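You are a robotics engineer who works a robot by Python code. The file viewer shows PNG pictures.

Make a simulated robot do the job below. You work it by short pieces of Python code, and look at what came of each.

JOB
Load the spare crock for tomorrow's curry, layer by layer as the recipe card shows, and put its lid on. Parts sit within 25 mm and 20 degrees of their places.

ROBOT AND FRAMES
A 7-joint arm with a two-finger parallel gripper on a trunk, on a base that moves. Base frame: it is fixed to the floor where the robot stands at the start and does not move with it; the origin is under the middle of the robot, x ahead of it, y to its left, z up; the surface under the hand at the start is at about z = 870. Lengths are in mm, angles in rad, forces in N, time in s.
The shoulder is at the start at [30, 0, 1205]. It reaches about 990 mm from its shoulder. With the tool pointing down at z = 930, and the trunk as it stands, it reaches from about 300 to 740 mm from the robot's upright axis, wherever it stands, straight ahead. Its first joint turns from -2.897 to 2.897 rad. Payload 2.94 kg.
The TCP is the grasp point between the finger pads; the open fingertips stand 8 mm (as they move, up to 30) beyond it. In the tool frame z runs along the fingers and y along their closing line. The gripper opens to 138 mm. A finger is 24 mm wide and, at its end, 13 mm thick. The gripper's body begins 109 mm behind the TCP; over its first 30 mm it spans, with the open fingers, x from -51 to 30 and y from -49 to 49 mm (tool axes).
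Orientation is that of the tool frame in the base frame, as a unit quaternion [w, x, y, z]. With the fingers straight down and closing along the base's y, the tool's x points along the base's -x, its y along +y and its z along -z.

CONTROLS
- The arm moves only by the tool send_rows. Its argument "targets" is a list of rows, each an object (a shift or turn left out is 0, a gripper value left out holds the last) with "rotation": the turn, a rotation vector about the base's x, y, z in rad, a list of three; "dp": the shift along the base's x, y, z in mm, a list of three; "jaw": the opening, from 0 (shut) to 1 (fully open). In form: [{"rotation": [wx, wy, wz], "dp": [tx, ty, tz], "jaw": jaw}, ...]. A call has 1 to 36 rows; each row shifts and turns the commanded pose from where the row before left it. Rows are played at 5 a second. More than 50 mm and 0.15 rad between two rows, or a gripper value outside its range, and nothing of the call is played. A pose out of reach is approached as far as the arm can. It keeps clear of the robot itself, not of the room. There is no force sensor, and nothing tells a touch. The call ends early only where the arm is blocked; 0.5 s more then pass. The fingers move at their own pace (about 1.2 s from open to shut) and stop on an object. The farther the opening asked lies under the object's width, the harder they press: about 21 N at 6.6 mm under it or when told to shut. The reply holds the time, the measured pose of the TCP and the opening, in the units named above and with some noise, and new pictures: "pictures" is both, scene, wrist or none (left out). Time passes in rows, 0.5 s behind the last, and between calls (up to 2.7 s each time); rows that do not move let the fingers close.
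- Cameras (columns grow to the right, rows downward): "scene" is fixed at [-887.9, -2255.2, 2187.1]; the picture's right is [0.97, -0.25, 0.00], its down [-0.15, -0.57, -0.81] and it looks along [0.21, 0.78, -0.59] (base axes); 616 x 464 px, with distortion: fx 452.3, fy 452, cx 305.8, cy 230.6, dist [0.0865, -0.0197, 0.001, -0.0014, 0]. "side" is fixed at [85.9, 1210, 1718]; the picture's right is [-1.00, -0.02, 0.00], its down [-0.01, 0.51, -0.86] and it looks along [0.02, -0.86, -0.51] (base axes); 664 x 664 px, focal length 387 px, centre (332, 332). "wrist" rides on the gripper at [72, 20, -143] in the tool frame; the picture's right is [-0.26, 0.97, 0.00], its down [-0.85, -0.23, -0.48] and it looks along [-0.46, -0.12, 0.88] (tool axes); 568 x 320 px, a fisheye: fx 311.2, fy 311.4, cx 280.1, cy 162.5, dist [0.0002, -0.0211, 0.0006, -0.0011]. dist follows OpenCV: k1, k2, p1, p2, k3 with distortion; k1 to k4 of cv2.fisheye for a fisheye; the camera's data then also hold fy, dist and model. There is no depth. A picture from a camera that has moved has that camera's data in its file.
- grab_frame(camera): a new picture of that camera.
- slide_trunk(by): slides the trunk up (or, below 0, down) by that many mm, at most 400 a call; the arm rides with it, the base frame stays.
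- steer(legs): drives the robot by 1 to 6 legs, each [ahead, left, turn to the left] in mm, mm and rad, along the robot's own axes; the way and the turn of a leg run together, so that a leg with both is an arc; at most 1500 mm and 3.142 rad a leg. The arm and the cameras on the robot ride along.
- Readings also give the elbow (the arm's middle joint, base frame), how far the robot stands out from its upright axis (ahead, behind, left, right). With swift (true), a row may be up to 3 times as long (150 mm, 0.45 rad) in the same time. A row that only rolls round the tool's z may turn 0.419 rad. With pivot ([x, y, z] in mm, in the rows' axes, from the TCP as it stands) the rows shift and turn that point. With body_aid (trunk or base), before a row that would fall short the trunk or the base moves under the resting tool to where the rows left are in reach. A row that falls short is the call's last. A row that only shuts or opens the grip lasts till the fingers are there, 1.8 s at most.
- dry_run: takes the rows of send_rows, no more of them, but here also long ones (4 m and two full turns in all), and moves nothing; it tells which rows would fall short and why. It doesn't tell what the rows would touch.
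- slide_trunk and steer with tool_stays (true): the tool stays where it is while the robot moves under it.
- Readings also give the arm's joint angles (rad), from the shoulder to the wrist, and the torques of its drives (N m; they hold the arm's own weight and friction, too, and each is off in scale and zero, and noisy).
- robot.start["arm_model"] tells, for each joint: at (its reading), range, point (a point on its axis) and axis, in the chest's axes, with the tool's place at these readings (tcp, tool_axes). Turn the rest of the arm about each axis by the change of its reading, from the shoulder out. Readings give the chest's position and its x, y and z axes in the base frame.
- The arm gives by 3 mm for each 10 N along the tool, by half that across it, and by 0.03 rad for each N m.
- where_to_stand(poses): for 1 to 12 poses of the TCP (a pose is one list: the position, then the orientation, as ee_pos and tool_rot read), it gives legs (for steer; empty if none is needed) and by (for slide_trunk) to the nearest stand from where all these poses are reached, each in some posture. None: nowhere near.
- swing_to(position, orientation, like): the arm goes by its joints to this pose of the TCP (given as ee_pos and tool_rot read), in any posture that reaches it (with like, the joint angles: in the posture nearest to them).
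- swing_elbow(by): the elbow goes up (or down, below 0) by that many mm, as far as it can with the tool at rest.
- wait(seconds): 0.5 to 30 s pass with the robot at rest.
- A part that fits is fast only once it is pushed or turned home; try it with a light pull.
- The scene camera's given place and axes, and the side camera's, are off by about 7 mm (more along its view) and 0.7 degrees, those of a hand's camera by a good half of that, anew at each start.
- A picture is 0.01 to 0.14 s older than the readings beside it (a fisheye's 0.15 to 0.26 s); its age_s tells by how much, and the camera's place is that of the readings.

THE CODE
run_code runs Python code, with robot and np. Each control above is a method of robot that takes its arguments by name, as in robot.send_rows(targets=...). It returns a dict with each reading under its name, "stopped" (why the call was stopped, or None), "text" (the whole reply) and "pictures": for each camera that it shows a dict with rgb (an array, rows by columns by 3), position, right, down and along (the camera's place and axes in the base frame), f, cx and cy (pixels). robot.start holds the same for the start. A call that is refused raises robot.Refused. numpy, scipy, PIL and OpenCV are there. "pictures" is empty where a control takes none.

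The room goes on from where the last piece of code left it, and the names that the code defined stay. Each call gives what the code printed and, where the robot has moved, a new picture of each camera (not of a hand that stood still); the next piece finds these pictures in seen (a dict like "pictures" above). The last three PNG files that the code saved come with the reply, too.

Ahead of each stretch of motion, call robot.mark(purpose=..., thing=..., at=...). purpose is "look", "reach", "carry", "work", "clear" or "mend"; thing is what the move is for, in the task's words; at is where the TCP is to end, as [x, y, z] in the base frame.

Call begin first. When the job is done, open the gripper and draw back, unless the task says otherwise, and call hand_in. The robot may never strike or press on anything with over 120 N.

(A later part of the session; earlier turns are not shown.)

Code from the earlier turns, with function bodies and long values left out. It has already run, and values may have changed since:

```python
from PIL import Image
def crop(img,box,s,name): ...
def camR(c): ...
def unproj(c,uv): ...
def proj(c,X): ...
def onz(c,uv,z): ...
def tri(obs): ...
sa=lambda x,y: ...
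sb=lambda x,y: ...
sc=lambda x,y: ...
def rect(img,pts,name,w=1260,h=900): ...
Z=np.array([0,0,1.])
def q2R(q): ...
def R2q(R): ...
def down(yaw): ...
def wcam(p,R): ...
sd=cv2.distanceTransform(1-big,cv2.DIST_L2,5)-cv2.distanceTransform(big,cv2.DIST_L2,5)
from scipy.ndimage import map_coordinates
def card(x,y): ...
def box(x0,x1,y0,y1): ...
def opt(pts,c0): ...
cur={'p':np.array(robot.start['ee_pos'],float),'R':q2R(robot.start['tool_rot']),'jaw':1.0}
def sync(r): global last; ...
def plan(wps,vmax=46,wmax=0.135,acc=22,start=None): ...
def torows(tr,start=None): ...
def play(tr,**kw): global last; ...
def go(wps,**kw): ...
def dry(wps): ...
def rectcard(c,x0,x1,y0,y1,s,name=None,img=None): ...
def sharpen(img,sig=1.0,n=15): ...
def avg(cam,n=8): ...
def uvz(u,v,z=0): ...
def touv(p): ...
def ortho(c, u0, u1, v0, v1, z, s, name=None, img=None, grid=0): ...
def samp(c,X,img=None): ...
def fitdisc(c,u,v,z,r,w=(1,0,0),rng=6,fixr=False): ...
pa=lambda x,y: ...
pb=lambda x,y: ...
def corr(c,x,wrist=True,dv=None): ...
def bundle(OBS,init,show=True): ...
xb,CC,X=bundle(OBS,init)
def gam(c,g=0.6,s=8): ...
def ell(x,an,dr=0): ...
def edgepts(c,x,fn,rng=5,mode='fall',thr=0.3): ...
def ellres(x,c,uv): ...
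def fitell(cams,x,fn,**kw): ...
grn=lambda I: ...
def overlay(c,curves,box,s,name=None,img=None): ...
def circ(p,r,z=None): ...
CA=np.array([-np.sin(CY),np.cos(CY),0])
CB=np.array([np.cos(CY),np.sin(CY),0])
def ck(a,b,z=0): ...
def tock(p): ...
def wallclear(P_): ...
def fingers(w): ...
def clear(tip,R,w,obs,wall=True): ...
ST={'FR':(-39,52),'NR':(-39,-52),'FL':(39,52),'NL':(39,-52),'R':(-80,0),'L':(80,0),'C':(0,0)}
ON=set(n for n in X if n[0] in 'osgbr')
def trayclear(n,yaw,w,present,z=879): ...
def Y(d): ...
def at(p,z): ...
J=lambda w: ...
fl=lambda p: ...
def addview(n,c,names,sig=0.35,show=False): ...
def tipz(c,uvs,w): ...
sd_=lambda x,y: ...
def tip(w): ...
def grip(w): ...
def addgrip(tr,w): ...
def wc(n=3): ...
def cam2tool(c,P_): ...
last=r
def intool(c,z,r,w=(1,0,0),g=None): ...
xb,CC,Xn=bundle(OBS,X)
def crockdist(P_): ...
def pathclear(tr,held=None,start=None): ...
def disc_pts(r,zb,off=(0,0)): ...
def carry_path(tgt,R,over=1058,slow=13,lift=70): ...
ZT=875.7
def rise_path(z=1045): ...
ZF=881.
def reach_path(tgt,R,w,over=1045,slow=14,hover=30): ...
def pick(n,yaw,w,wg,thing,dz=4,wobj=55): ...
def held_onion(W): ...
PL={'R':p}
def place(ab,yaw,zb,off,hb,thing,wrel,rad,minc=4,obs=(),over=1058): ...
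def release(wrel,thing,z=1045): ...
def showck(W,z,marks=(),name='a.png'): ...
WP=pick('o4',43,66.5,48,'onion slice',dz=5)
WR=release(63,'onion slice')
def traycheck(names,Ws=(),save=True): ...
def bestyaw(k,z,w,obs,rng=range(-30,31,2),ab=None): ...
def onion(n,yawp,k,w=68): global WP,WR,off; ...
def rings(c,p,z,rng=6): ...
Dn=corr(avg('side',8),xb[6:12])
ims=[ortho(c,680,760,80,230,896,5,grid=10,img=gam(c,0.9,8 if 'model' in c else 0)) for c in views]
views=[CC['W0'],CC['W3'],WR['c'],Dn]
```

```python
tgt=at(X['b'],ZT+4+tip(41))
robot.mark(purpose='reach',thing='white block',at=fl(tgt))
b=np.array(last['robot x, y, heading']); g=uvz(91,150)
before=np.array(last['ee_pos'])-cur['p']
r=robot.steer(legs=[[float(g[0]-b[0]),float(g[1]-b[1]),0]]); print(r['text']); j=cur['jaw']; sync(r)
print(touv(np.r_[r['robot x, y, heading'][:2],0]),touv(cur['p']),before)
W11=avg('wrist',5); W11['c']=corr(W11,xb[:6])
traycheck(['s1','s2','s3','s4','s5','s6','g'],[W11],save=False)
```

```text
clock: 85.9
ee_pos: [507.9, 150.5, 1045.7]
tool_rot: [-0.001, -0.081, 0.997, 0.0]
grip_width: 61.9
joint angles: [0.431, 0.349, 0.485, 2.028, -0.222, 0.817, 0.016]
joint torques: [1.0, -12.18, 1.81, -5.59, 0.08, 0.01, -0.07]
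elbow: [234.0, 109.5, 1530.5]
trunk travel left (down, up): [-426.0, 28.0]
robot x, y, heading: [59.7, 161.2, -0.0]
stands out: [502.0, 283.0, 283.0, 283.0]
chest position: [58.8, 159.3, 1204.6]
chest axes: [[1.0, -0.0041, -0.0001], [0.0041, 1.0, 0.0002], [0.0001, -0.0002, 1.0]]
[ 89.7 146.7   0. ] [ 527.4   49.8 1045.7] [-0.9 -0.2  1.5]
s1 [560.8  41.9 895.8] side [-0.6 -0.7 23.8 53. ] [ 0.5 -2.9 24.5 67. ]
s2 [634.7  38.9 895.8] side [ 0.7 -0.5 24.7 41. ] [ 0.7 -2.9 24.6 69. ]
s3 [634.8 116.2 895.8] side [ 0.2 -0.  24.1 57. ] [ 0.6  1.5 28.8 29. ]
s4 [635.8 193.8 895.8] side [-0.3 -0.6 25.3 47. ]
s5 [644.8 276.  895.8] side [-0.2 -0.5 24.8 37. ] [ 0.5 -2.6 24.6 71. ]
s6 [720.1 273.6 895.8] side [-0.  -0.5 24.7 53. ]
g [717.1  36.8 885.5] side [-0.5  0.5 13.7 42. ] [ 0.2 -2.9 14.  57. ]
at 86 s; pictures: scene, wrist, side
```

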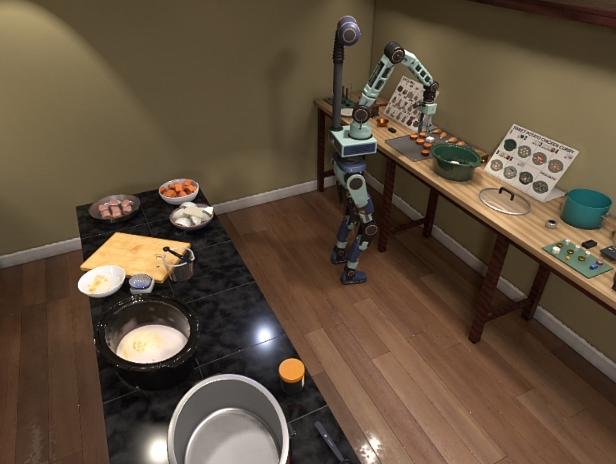

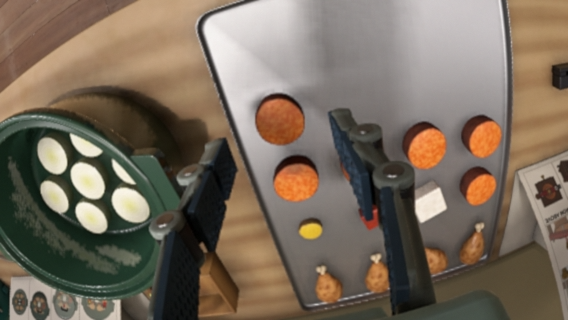

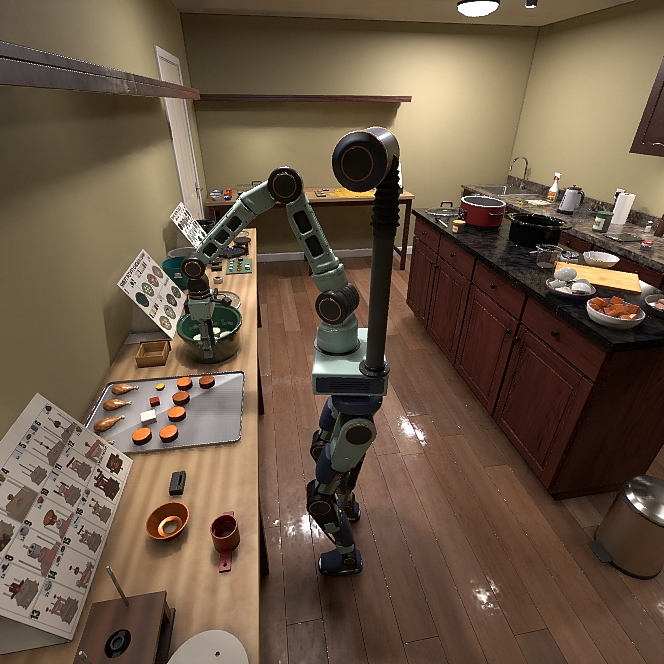

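```python
cur['p']=cur['p']-before/2
tgt=at(X['b'],ZT+4+tip(41)); R=Y(14.1)
tr=plan([dict(p=tgt+Z*75,R=R,jaw=J(57),r=60),dict(p=tgt+Z*28),dict(p=tgt,v=14)])
print(robot.dry_run(targets=torows(tr))['text'])
r=play(addgrip(tr,34)); ON.discard('b')
WP=avg('wrist',4); WP['c']=corr(WP,xb[:6])
ortho(WP['c'],660,790,120,320,896,6,'a.png',grid=10,img=gam(WP,0.9))
traycheck(['s3','s4','s5','s6','g'],[WP],save=False)
print(touv(cur['p']),touv(last['ee_pos']))
```

```text
every row is in reach
t 89.3 rows 11 pos [665.3, 331.0, 909.0] err [-1.9  2.  -0.1] rot [-0.004, -0.001, -0.001] w 41.8 stop None
s3 [634.8 116.2 895.8] side [-0.3  0.3 25.  53. ] [ 2.7  0.7 23.7 39. ]
s4 [635.8 193.8 895.8] side [ 0.2 -0.4 24.5 48. ] [ 2.2 -0.1 23.8 39. ]
s5 [644.8 276.  895.8] side [-0.1 -0.3 24.7 44. ] [ 0.7 -0.2 24.6 55. ]
s6 [720.1 273.6 895.8] side [ 0.3 -1.  24.3 54. ] [ 1.  -0.1 24.4 57. ]
g [717.1  36.8 885.5] side [-0.2  1.3 13.2 42. ] [ 1.4  0.3 13.6 65. ]
[718.1 194.2 909.1] [716.6 196.5 909. ]
at 89 s; pictures: scene, wrist, side, a.png
```

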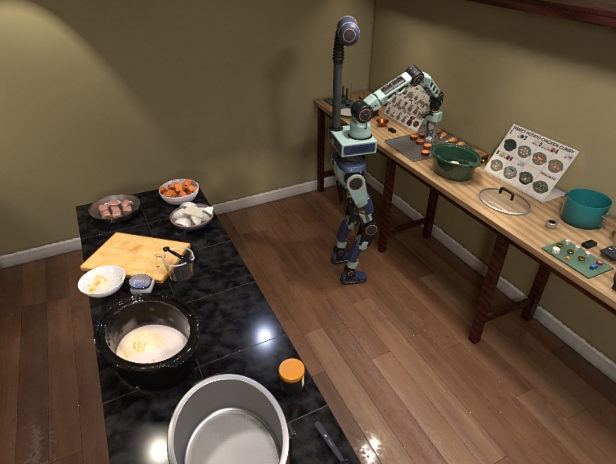

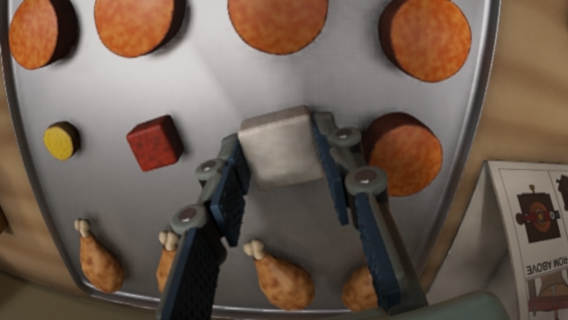

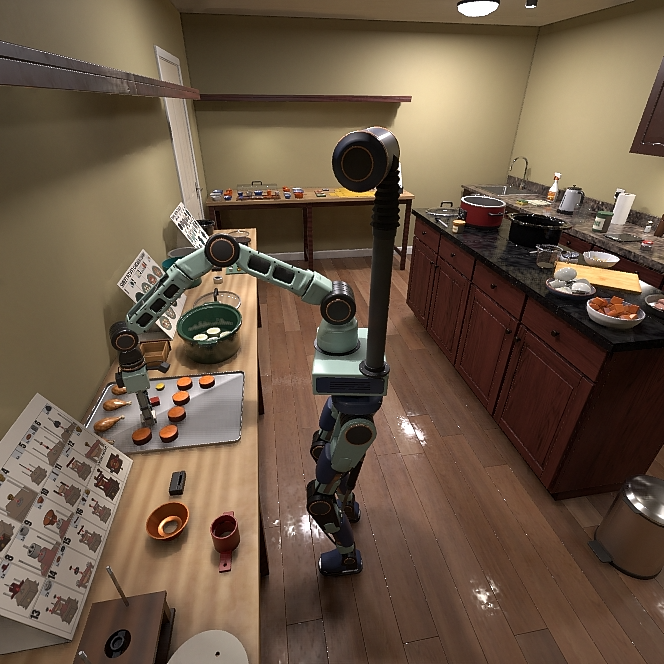

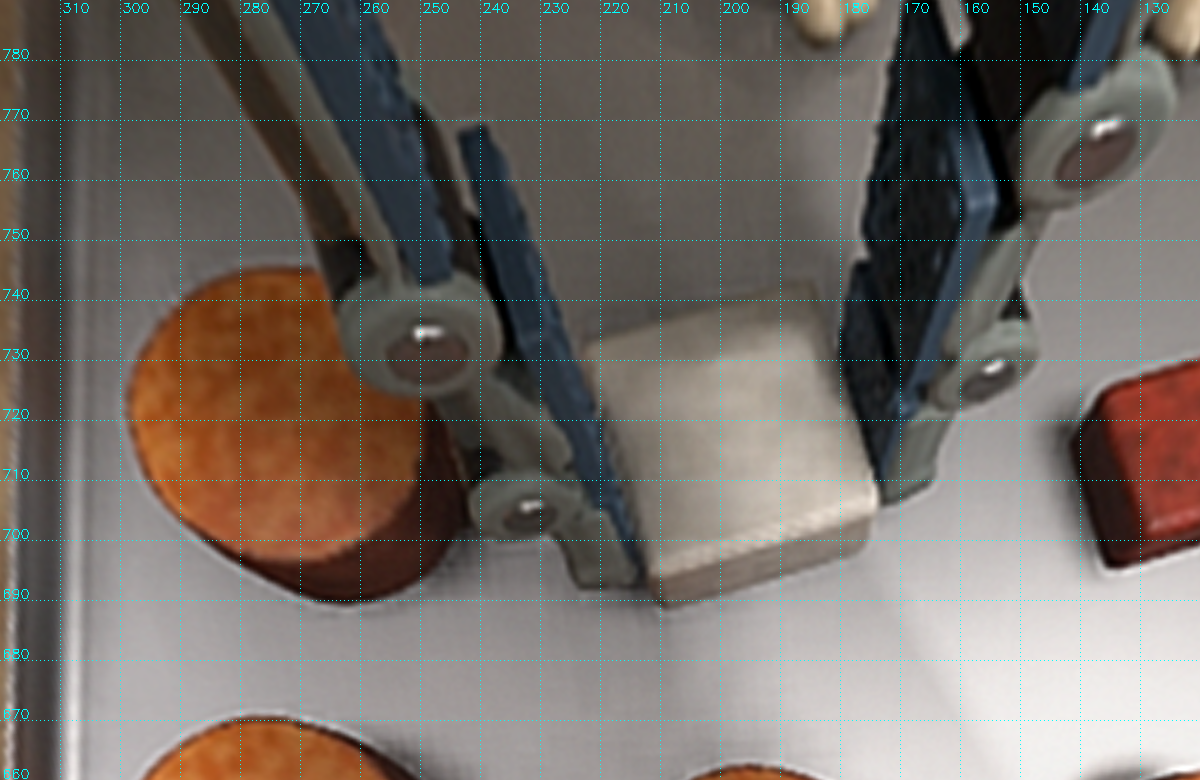

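```python
WB1=WP
off=cam2tool(WP['c'],uvz(719.4,198.1,896)); print(off)
place(tock(PL['C'])[:2]+[-1.5,0.5],0,897,[off[0],0],33.6,'white block',52,29)
WR=release(52,'white block')
showck(WR,917,[(np.array([ck(a,b) for a in(-20.5,0,20.5) for b in(-20.5,0,20.5)]),(0,0,255))])
for j in PL:
    p,s=rings(WR['c'],PL[j],ZF+16); print(j,tock(p)-tock(PL[j]),s)
```

```text
[-3.2  0.1 13.7]
clear (27.6, 10) (28.5, 9) fingers 72.5
t 93.2 rows 17 pos [587.7, -108.4, 931.8] err [-1.6  0.2  0.8] rot [-0.006, -0.003, 0.003] w 41.8 stop None
t 95.1 rows 6 pos [589.2, -109.0, 1046.2] err [-0.3 -0.7  1.2] rot [-0.002, -0.004, 0.005] w 52.2 stop None
R [-0.6  1.9  0. ] 8.7
L [0.1 1.3 0. ] 8.5
C [-3.   5.1  0. ] 5.4
NR [-0.2  0.7  0. ] 9.7
FR [-0.5  1.5  0. ] 8.2
FL [-0.9 -0.6  0. ] 3.0
NL [0.2 0.8 0. ] 10.5
at 95 s; pictures: scene, wrist, side, a.png
```

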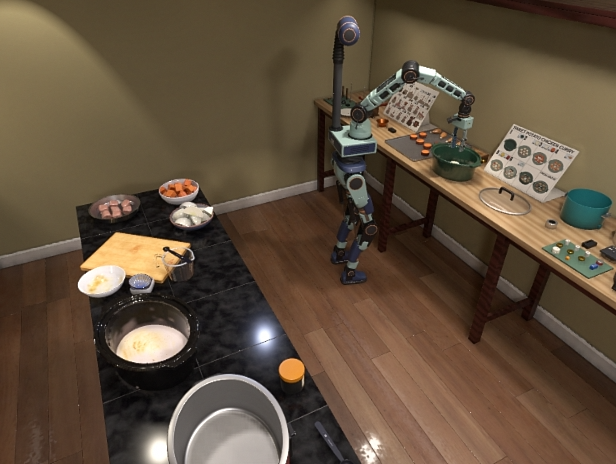

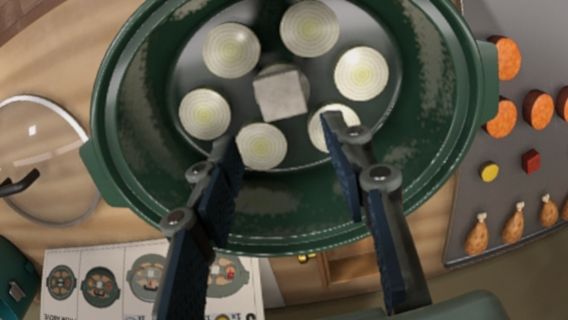

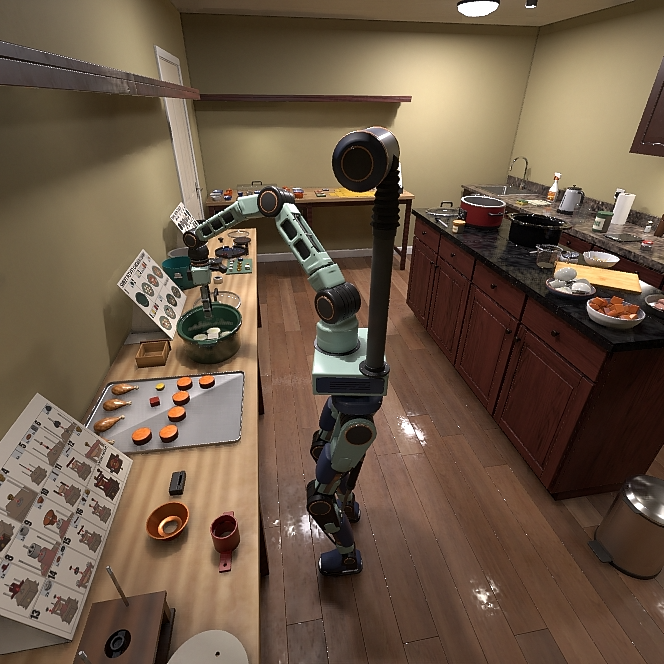

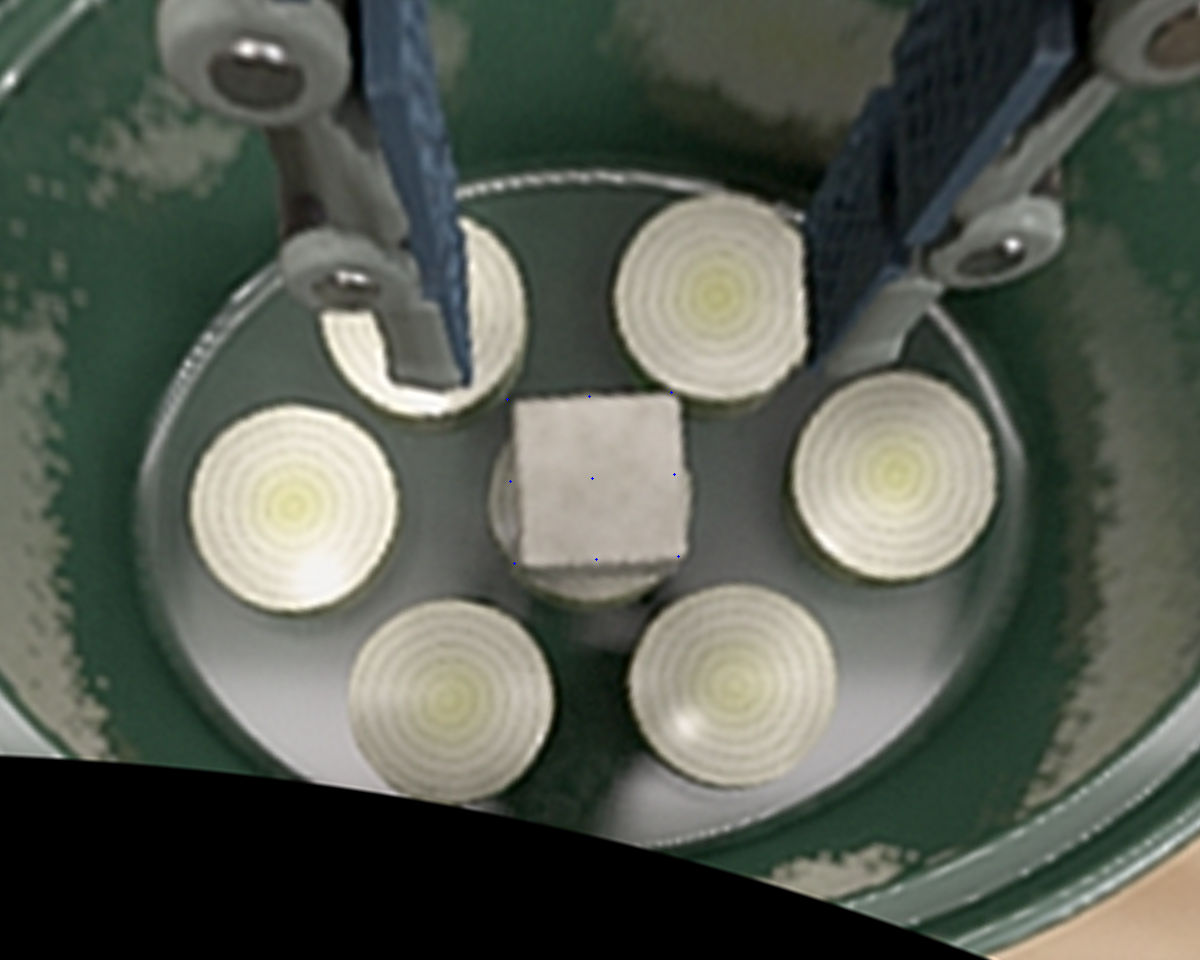

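```python
SP={}; BLK=ck(-2,-0.5,917)
def blockobs(): return [(BLK+a*CA+b*CB,8.5) for a in(-13,0,13) for b in(-13,0,13)]
def sweet(n,yawp,k,ab,w=64,yaw=None):
    global WP,WR,off
    WP=pick(n,yawp,w,43.5,'sweet potato slice',wobj=50)
    q=touv(cur['p']); f=fitdisc(WP['c'],q[0],q[1],ZT+20,24.7,w=(1,0,-1),rng=5); off=cam2tool(WP['c'],uvz(f[0],f[1],ZT+20)); print('in hand',off,np.array(f))
    assert 48<last['grip_width']<53 and abs(off[0])<5
    obs=[(p,25.3) for p in SP.values()]+blockobs(); y=bestyaw(k,901,58,obs,ab=ab) if yaw is None else yaw
    hb=(off[2]+20-0.3+cur['p'][2]-ZT)/2
    place(np.array(ab),y,897,[off[0],0],hb,'sweet potato slice',58,25.3,obs=obs)
    WR=release(58,'sweet potato slice'); SP[k]=ck(*ab,917)
    for j in SP:
        q=touv(SP[j]); f=fitdisc(WR['c'],q[0],q[1],917,24.7,w=(1,0,-1),rng=5) if WR['c'] and map_coordinates(sd,(proj(WR['c'],SP[j])[0][::-1]+300)[:,None],order=1,mode='nearest')[0]>-3 else None
        if f:
            print(j,tock(uvz(f[0],f[1],917)),np.array(f[2:]))
            if j==k: SP[j]=uvz(f[0],f[1],917)
    showck(WR,917,[(circ(PL[j],25),(0,0,255)) for j in PL])
for n in('s6','s5','s2'): print(n,{y:round(trayclear(n,y,64,ON)) for y in range(0,100,10)})
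sweet('s6',60,'R',(-81,1),yaw=90)
```

```text
s6 {0: 1, 10: 0, 20: 0, 30: 2, 40: 5, 50: 9, 60: 6, 70: 4, 80: 5, 90: 5}
s5 {0: -1, 10: -3, 20: -2, 30: 0, 40: 3, 50: 7, 60: 6, 70: 4, 80: 5, 90: 5}
s2 {0: -1, 10: -2, 20: -1, 30: 0, 40: 4, 50: 8, 60: 4, 70: 2, 80: 4, 90: 4}
clear (27.8, 5) tray 5.9
t 99.9 rows 18 pos [651.2, 409.3, 909.5] err [-2.7  2.   1.1] rot [0.002, 0.001, -0.003] w 50.4 stop None
in hand [-0.2  0.1 13.2] [718.7 275.3  24.4  69. ]
clear (16.0, 19) (30.2, 11) fingers 13.2
t 104.2 rows 20 pos [612.2, -183.6, 931.8] err [0.2 1.2 1.6] rot [0.0, -0.003, -0.003] w 50.4 stop None
t 106.1 rows 6 pos [606.4, -174.9, 1048.0] err [-3.2  0.4  3. ] rot [-0.001, -0.004, -0.003] w 57.7 stop None
R [-81.4  -0.5 917. ] [24.7 62. ]
at 106 s; pictures: scene, wrist, side, a.png
```

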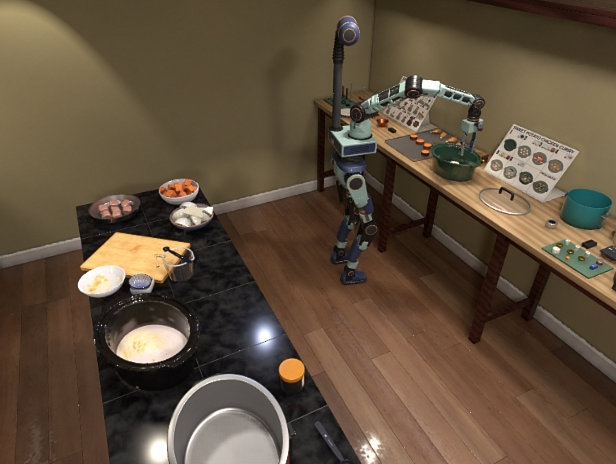

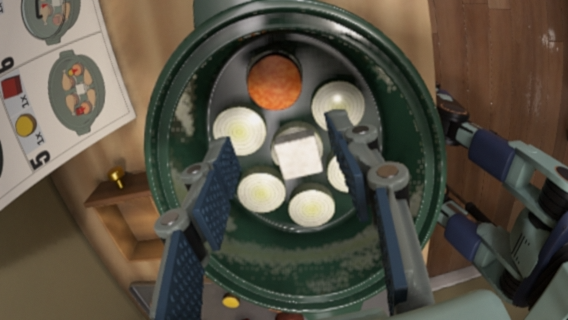

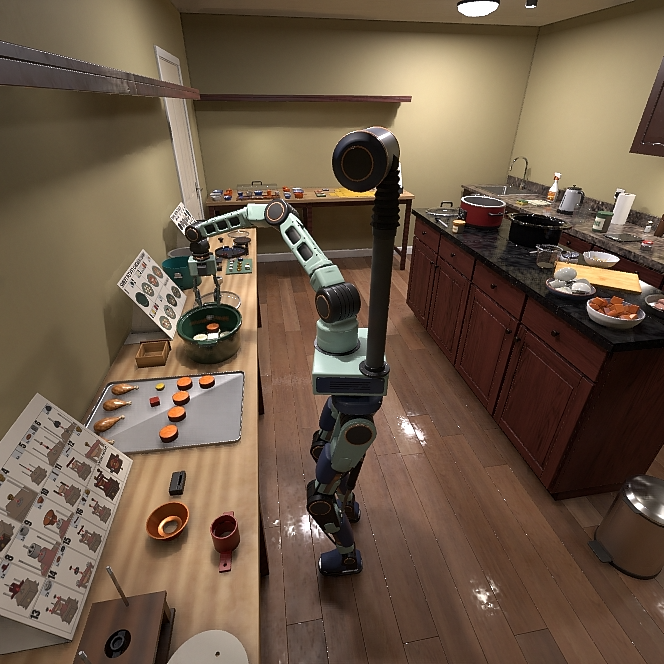

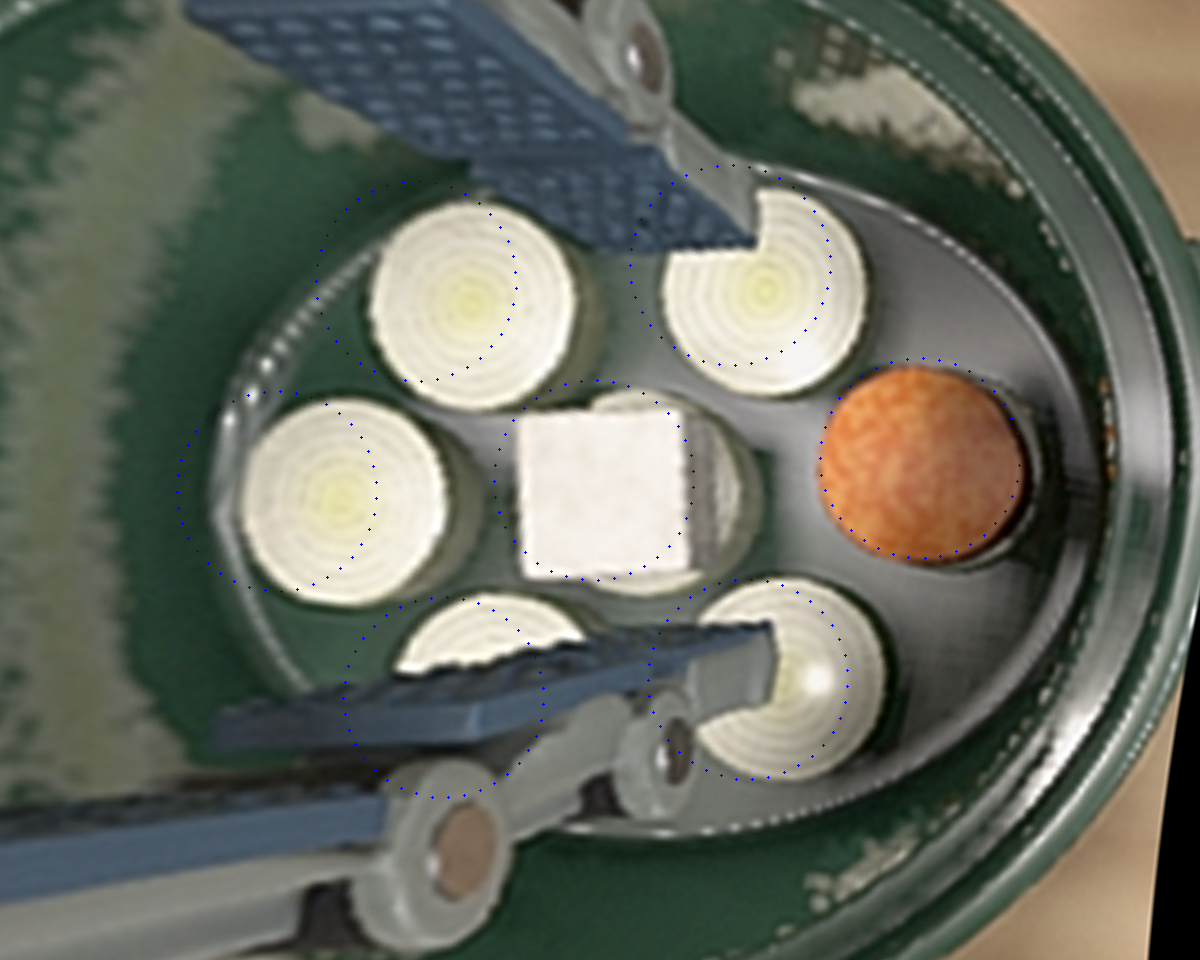

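```python
cur['p']=cur['p']+[-1.2,0.8,1.0]
sweet('s5',88,'L',(79,0),yaw=90)
```

```text
clear (27.3, 6) tray 31.7
t 111.3 rows 19 pos [580.3, 396.1, 908.6] err [0.8 1.  0.2] rot [0.0, -0.003, 0.001] w 50.1 stop None
in hand [-0.  0. 14.] [646.5 277.4  24.6  68. ]
clear (18.4, 16) (31.1, 9) fingers 15.6
t 115.1 rows 17 pos [576.6, -28.3, 931.5] err [3.  1.  0.9] rot [-0.002, 0.001, -0.002] w 50.1 stop None
t 117.0 rows 6 pos [572.2, -30.3, 1044.3] err [-1.4 -1.  -0.7] rot [0.002, -0.001, -0.003] w 58.1 stop None
L [ 80.5   1.6 917. ] [25. 64.]
at 117 s; pictures: scene, wrist, side, a.png
```

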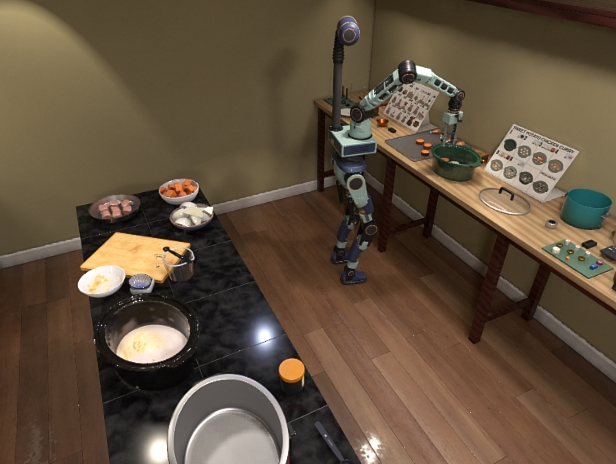

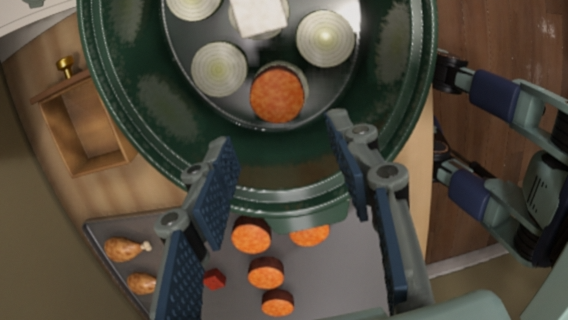

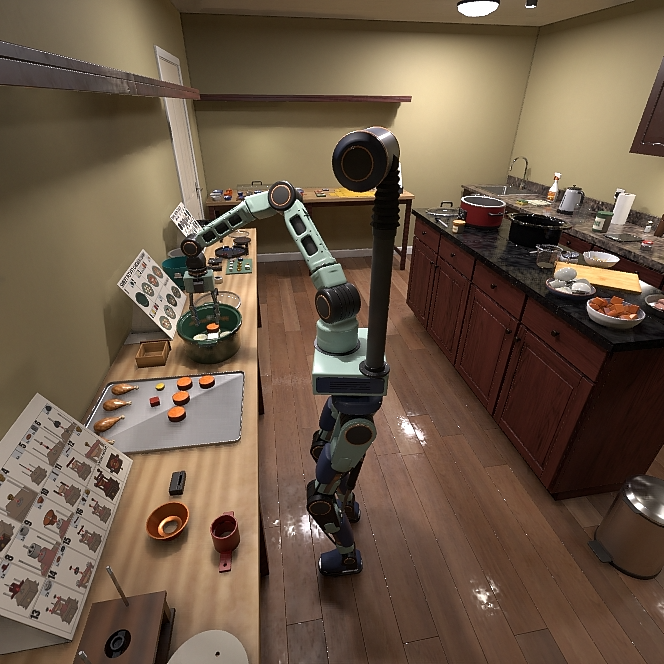

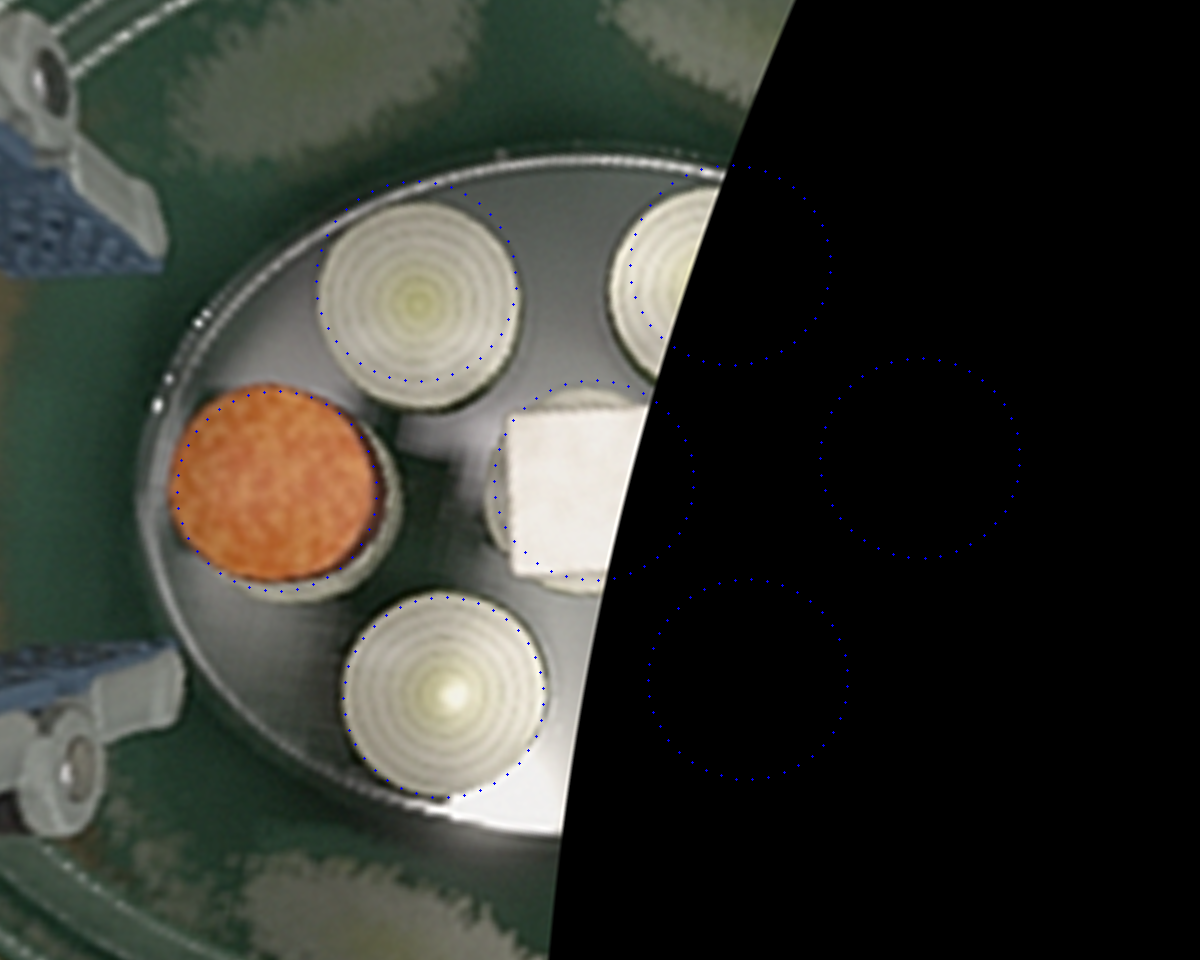

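```python
sweet('s2',50,'NR',(-37,-51.5))
```

```text
clear (27.4, 4) tray 7.9
t 120.6 rows 12 pos [614.9, 159.9, 908.9] err [-0.4 -0.6  0.5] rot [-0.005, -0.003, 0.004] w 51.0 stop None
in hand [-0.9  0.3 13.5] [633.7  38.9  24.5  62. ]
NR yaw 4 clear 9.8
clear (11.4, 14) (22.3, 4) fingers 9.2
t 123.9 rows 15 pos [548.1, -153.0, 932.7] err [-1.6  1.3  2.3] rot [-0.002, -0.0, -0.001] w 51.0 stop None
t 125.8 rows 6 pos [553.8, -149.2, 1048.0] err [ 0.  -0.4  3. ] rot [-0.002, 0.002, -0.001] w 58.2 stop None
R [-81.3   4.4 917. ] [25. 47.]
L [ 79.4   5.9 917. ] [25.2 65. ]
NR [-34.9 -49.7 917. ] [25.2 68. ]
at 126 s; pictures: scene, wrist, side, a.png
```

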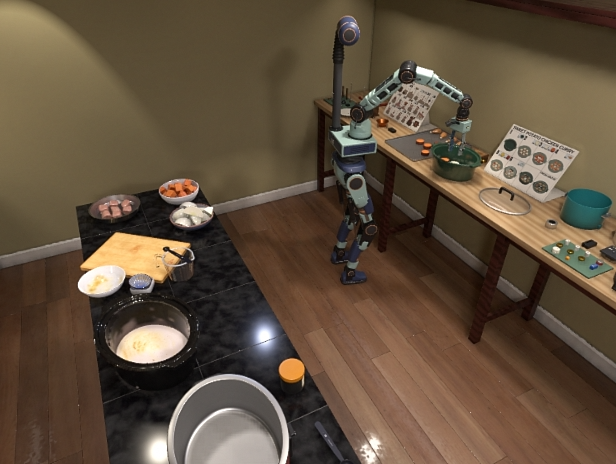

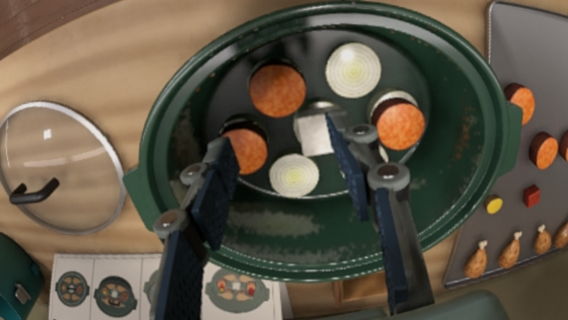

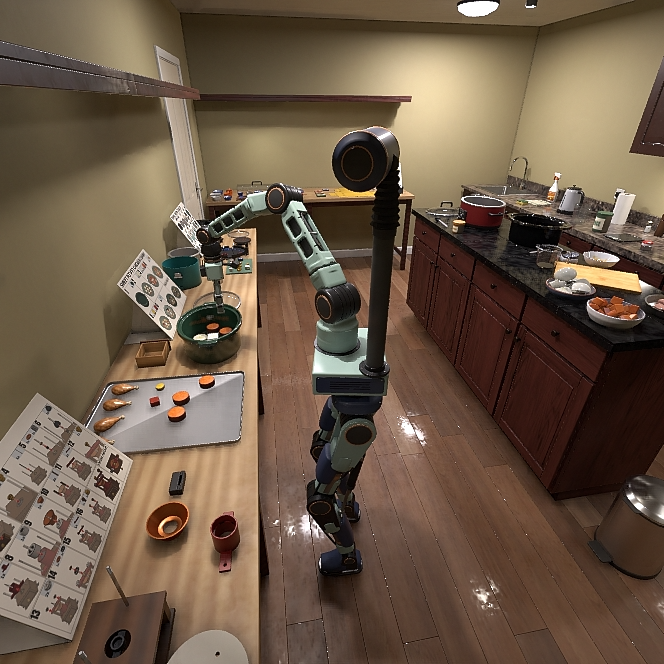

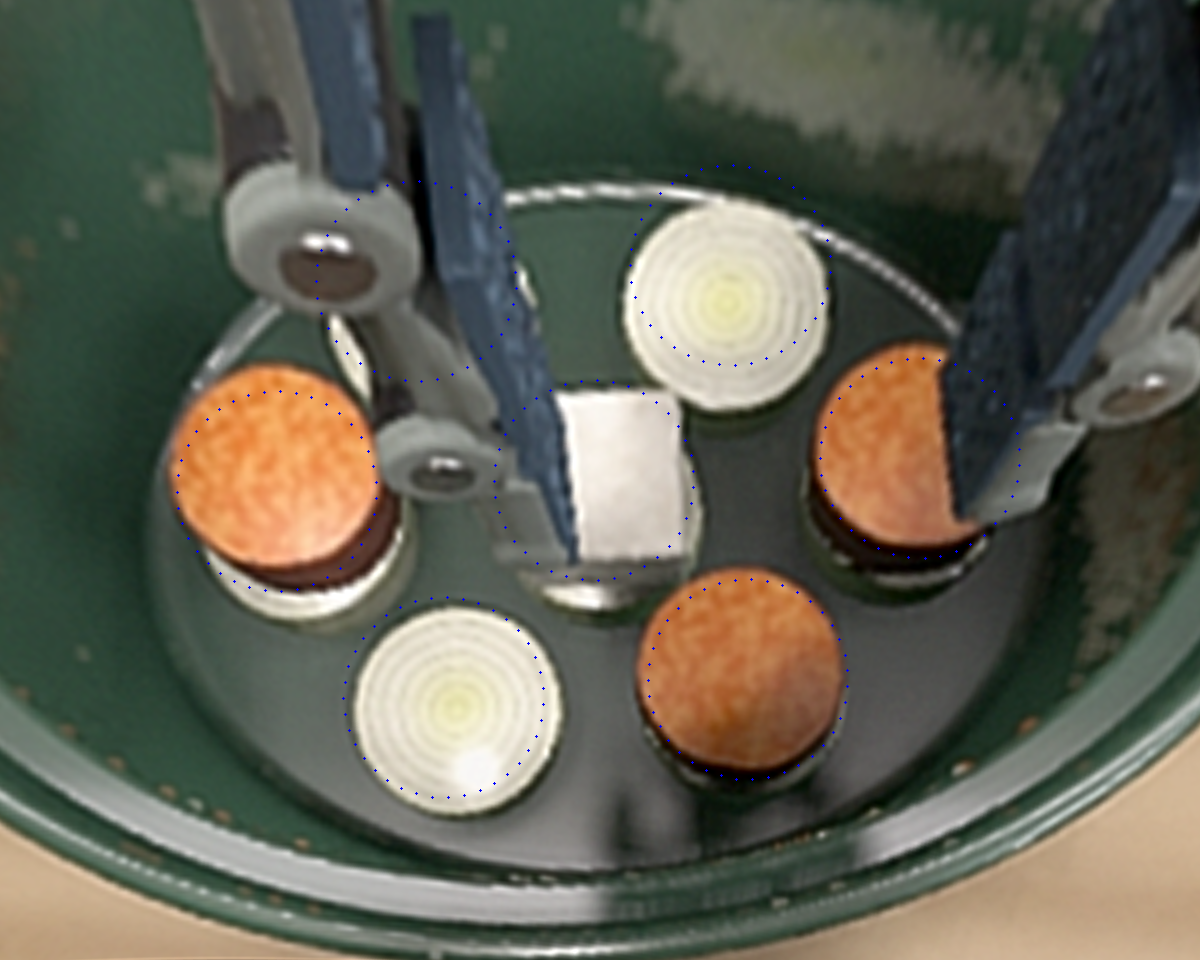

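```python
SP['NR']=ck(-35.5,-51,917)
print({y:round(trayclear('s1',y,63,ON)) for y in range(-50,50,10)})
sweet('s1',-2,'FR',(-37.5,51),w=62.5)
```

```text
{-50: 9, -40: 5, -30: 3, -20: 2, -10: 2, 0: 3, 10: 2, 20: 2, 30: 4, 40: 7}
clear (8.1, 6) tray 3.5
t 129.1 rows 13 pos [542.3, 151.8, 909.7] err [0.1 2.6 1.3] rot [0.0, -0.002, 0.001] w 51.1 stop None
in hand [ 1.2  0.1 14.4] [561.8  44.6  24.6  64. ]
FR yaw -6 clear 10.0
clear (11.3, 3) (11.3, 3) fingers 10.2
t 132.5 rows 15 pos [649.8, -130.6, 930.9] err [-1.8 -0.2  0.1] rot [-0.004, -0.002, 0.005] w 51.1 stop None
t 134.4 rows 6 pos [646.2, -129.0, 1046.7] err [ 0.7 -1.7  1.7] rot [-0.002, -0.004, 0.005] w 57.9 stop None
R [-83.4   0.9 917. ] [25. 61.]
L [ 76.    1.6 917. ] [25.5 42. ]
FR [-38.8  49.  917. ] [24.9 64. ]
at 134 s; pictures: scene, wrist, side, a.png
```

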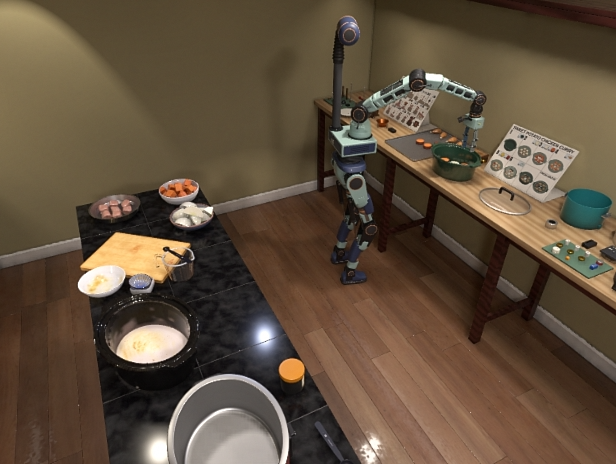

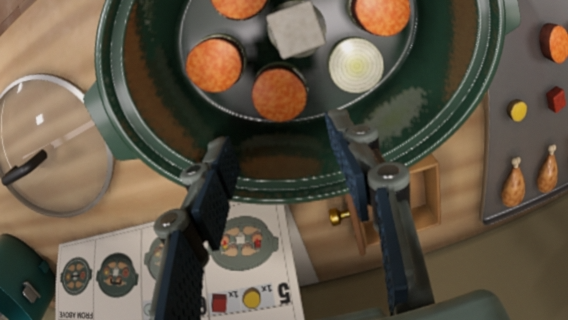

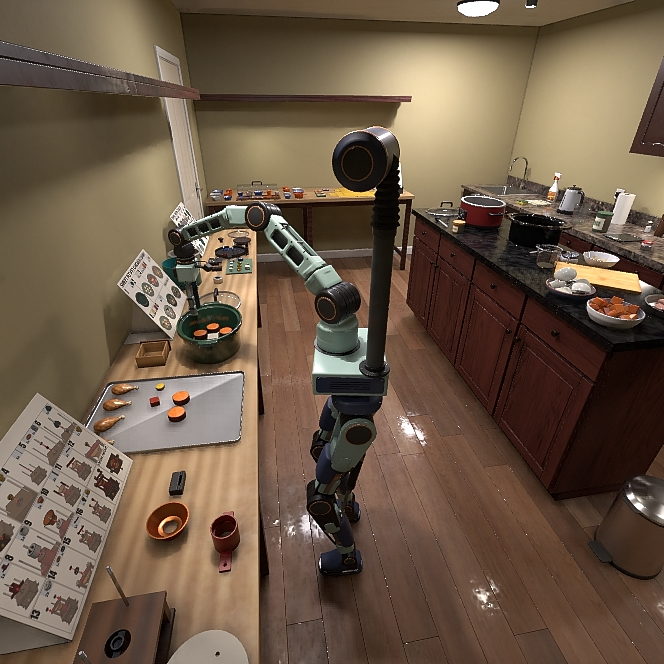

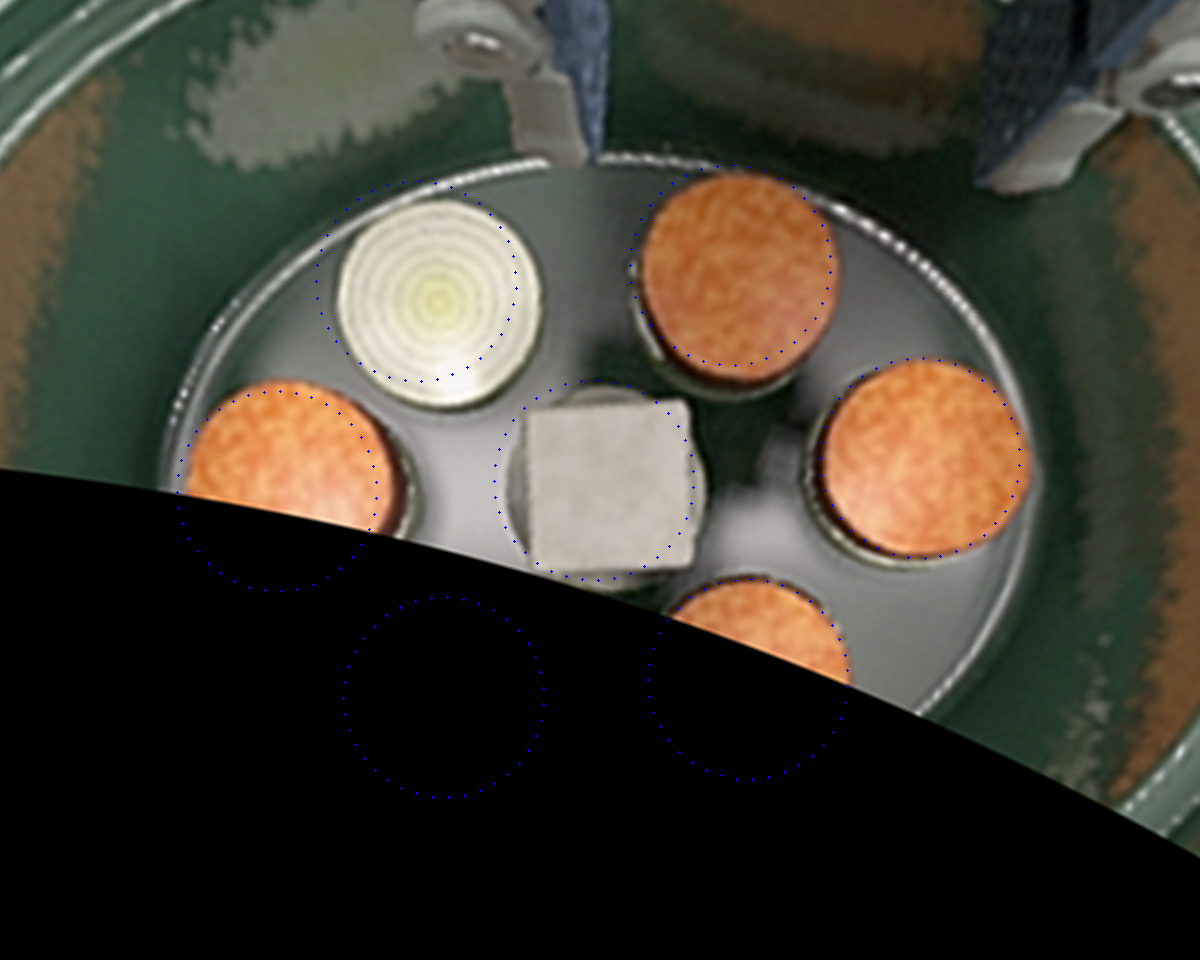

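```python
SP['FR']=ck(-37.8,49.7,917)
print({y:round(trayclear('s3',y,63,ON)) for y in range(-50,50,10)})
sweet('s3',5,'FL',(40.5,51),w=63)
```

```text
{-50: 20, -40: 14, -30: 9, -20: 7, -10: 8, 0: 8, 10: 7, 20: 8, 30: 12, 40: 18}
clear (23.0, 6) tray 7.3
t 138.1 rows 15 pos [599.0, 236.3, 907.1] err [-1.5 -0.1 -1.3] rot [0.0, -0.002, -0.004] w 51.0 stop None
in hand [-1.8  0.1 12.2] [634.7 118.2  24.5  65. ]
FL yaw 4 clear 8.0
clear (11.9, 13) (30.1, 5) fingers 7.4
t 141.3 rows 14 pos [630.3, -54.3, 929.8] err [-0.1  1.   0.1] rot [-0.003, -0.005, -0.003] w 51.0 stop None
t 143.2 rows 6 pos [626.4, -54.4, 1043.8] err [ 0.8  2.  -1.2] rot [-0.003, -0.005, -0.003] w 58.0 stop None
R [-82.8   1.7 917. ] [25. 63.]
L [ 76.4   3.1 917. ] [24.8 64. ]
NR [-36.1 -52.6 917. ] [25.6 42. ]
FR [-38.3  49.8 917. ] [25.1 63. ]
FL [ 39.7  52.5 917. ] [25. 63.]
at 143 s; pictures: scene, wrist, side, a.png
```

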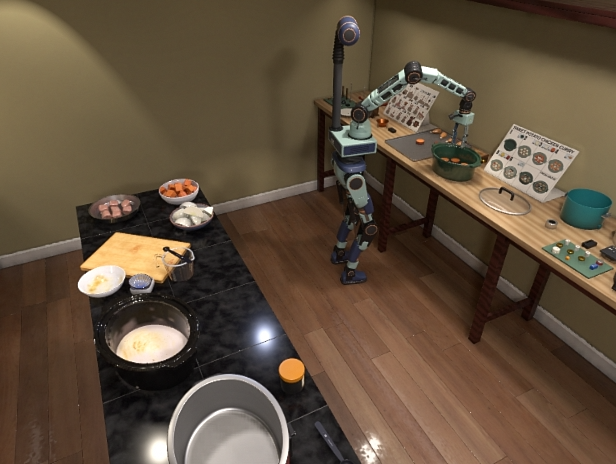

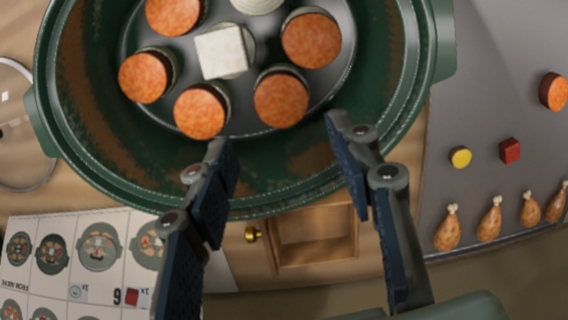

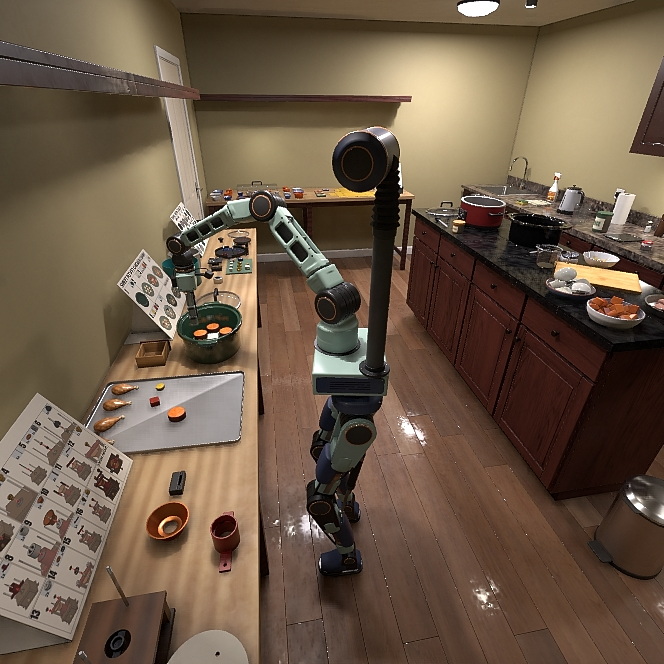

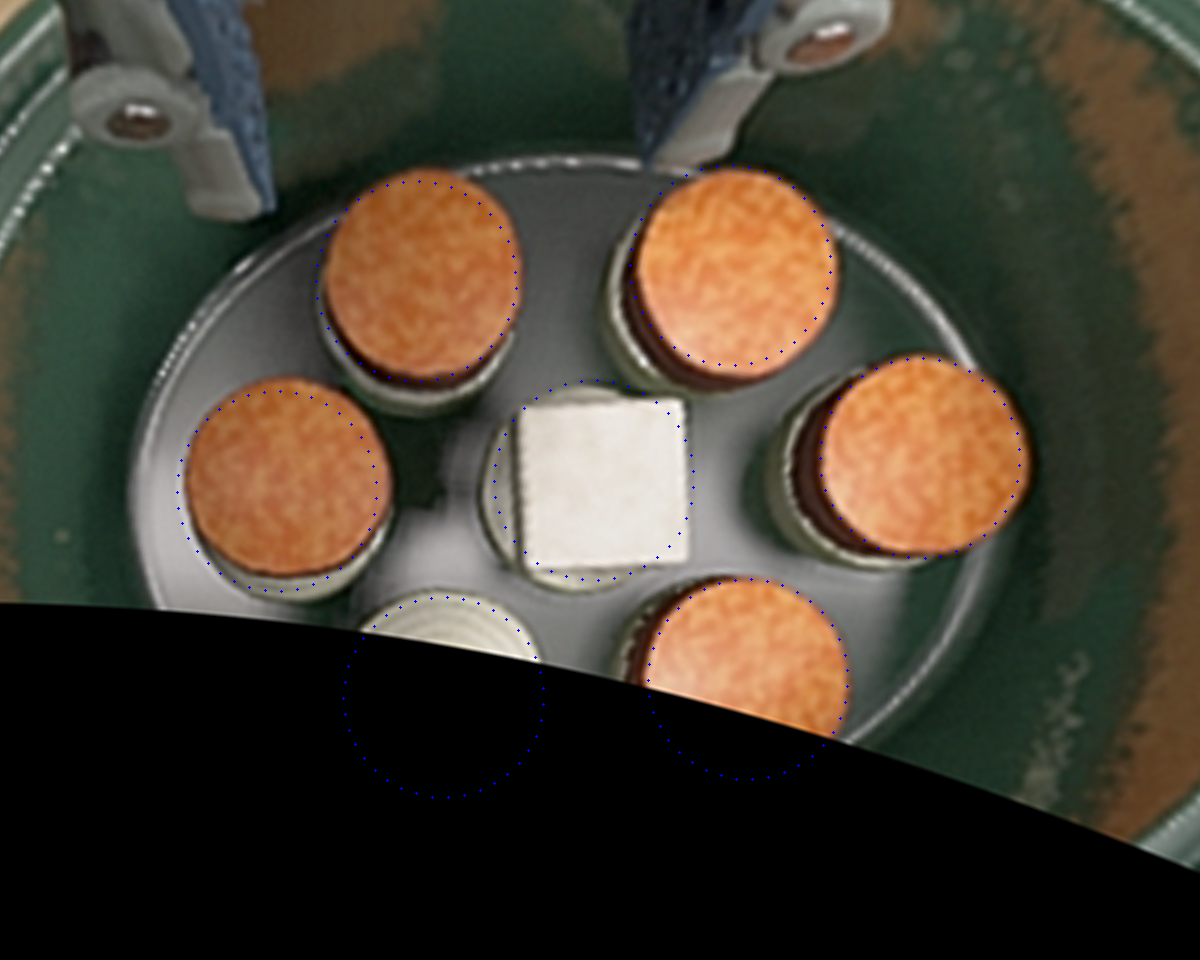

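```python
WS3=WP; WR5=WR
SP['L']=ck(78,2.3,917); SP['R']=ck(-82.3,1.2,917)
sweet('s4',-2,'NL',(38.5,-52),w=64)
WS4=WP; WR6=WR
```

```text
clear (24.7, 4) tray 54.9
t 146.9 rows 15 pos [586.4, 315.2, 907.3] err [-0.2  2.5 -1.1] rot [-0.004, -0.002, 0.003] w 50.6 stop None
in hand [-0.8  0.2 12.6] [636.5 196.5  24.8  66. ]
NL yaw -2 clear 6.6
clear (9.2, 15) (29.4, 7) fingers 6.6
t 150.5 rows 16 pos [532.1, -80.5, 930.3] err [0.4 0.4 0.4] rot [-0.006, -0.005, 0.003] w 50.6 stop None
t 152.4 rows 6 pos [535.6, -78.0, 1045.7] err [-1.3  1.7  0.7] rot [-0.006, -0.005, 0.003] w 57.8 stop None
R [-83.3   2.9 917. ] [25. 39.]
L [ 77.4   3.9 917. ] [25.2 39. ]
NR [-36.2 -50.9 917. ] [25.2 65. ]
FR [-38.1  51.9 917. ] [24.8 39. ]
FL [ 40.5  54.  917. ] [25.1 63. ]
NL [ 37.8 -50.  917. ] [25.2 61. ]
at 152 s; pictures: scene, wrist, side, a.png
```

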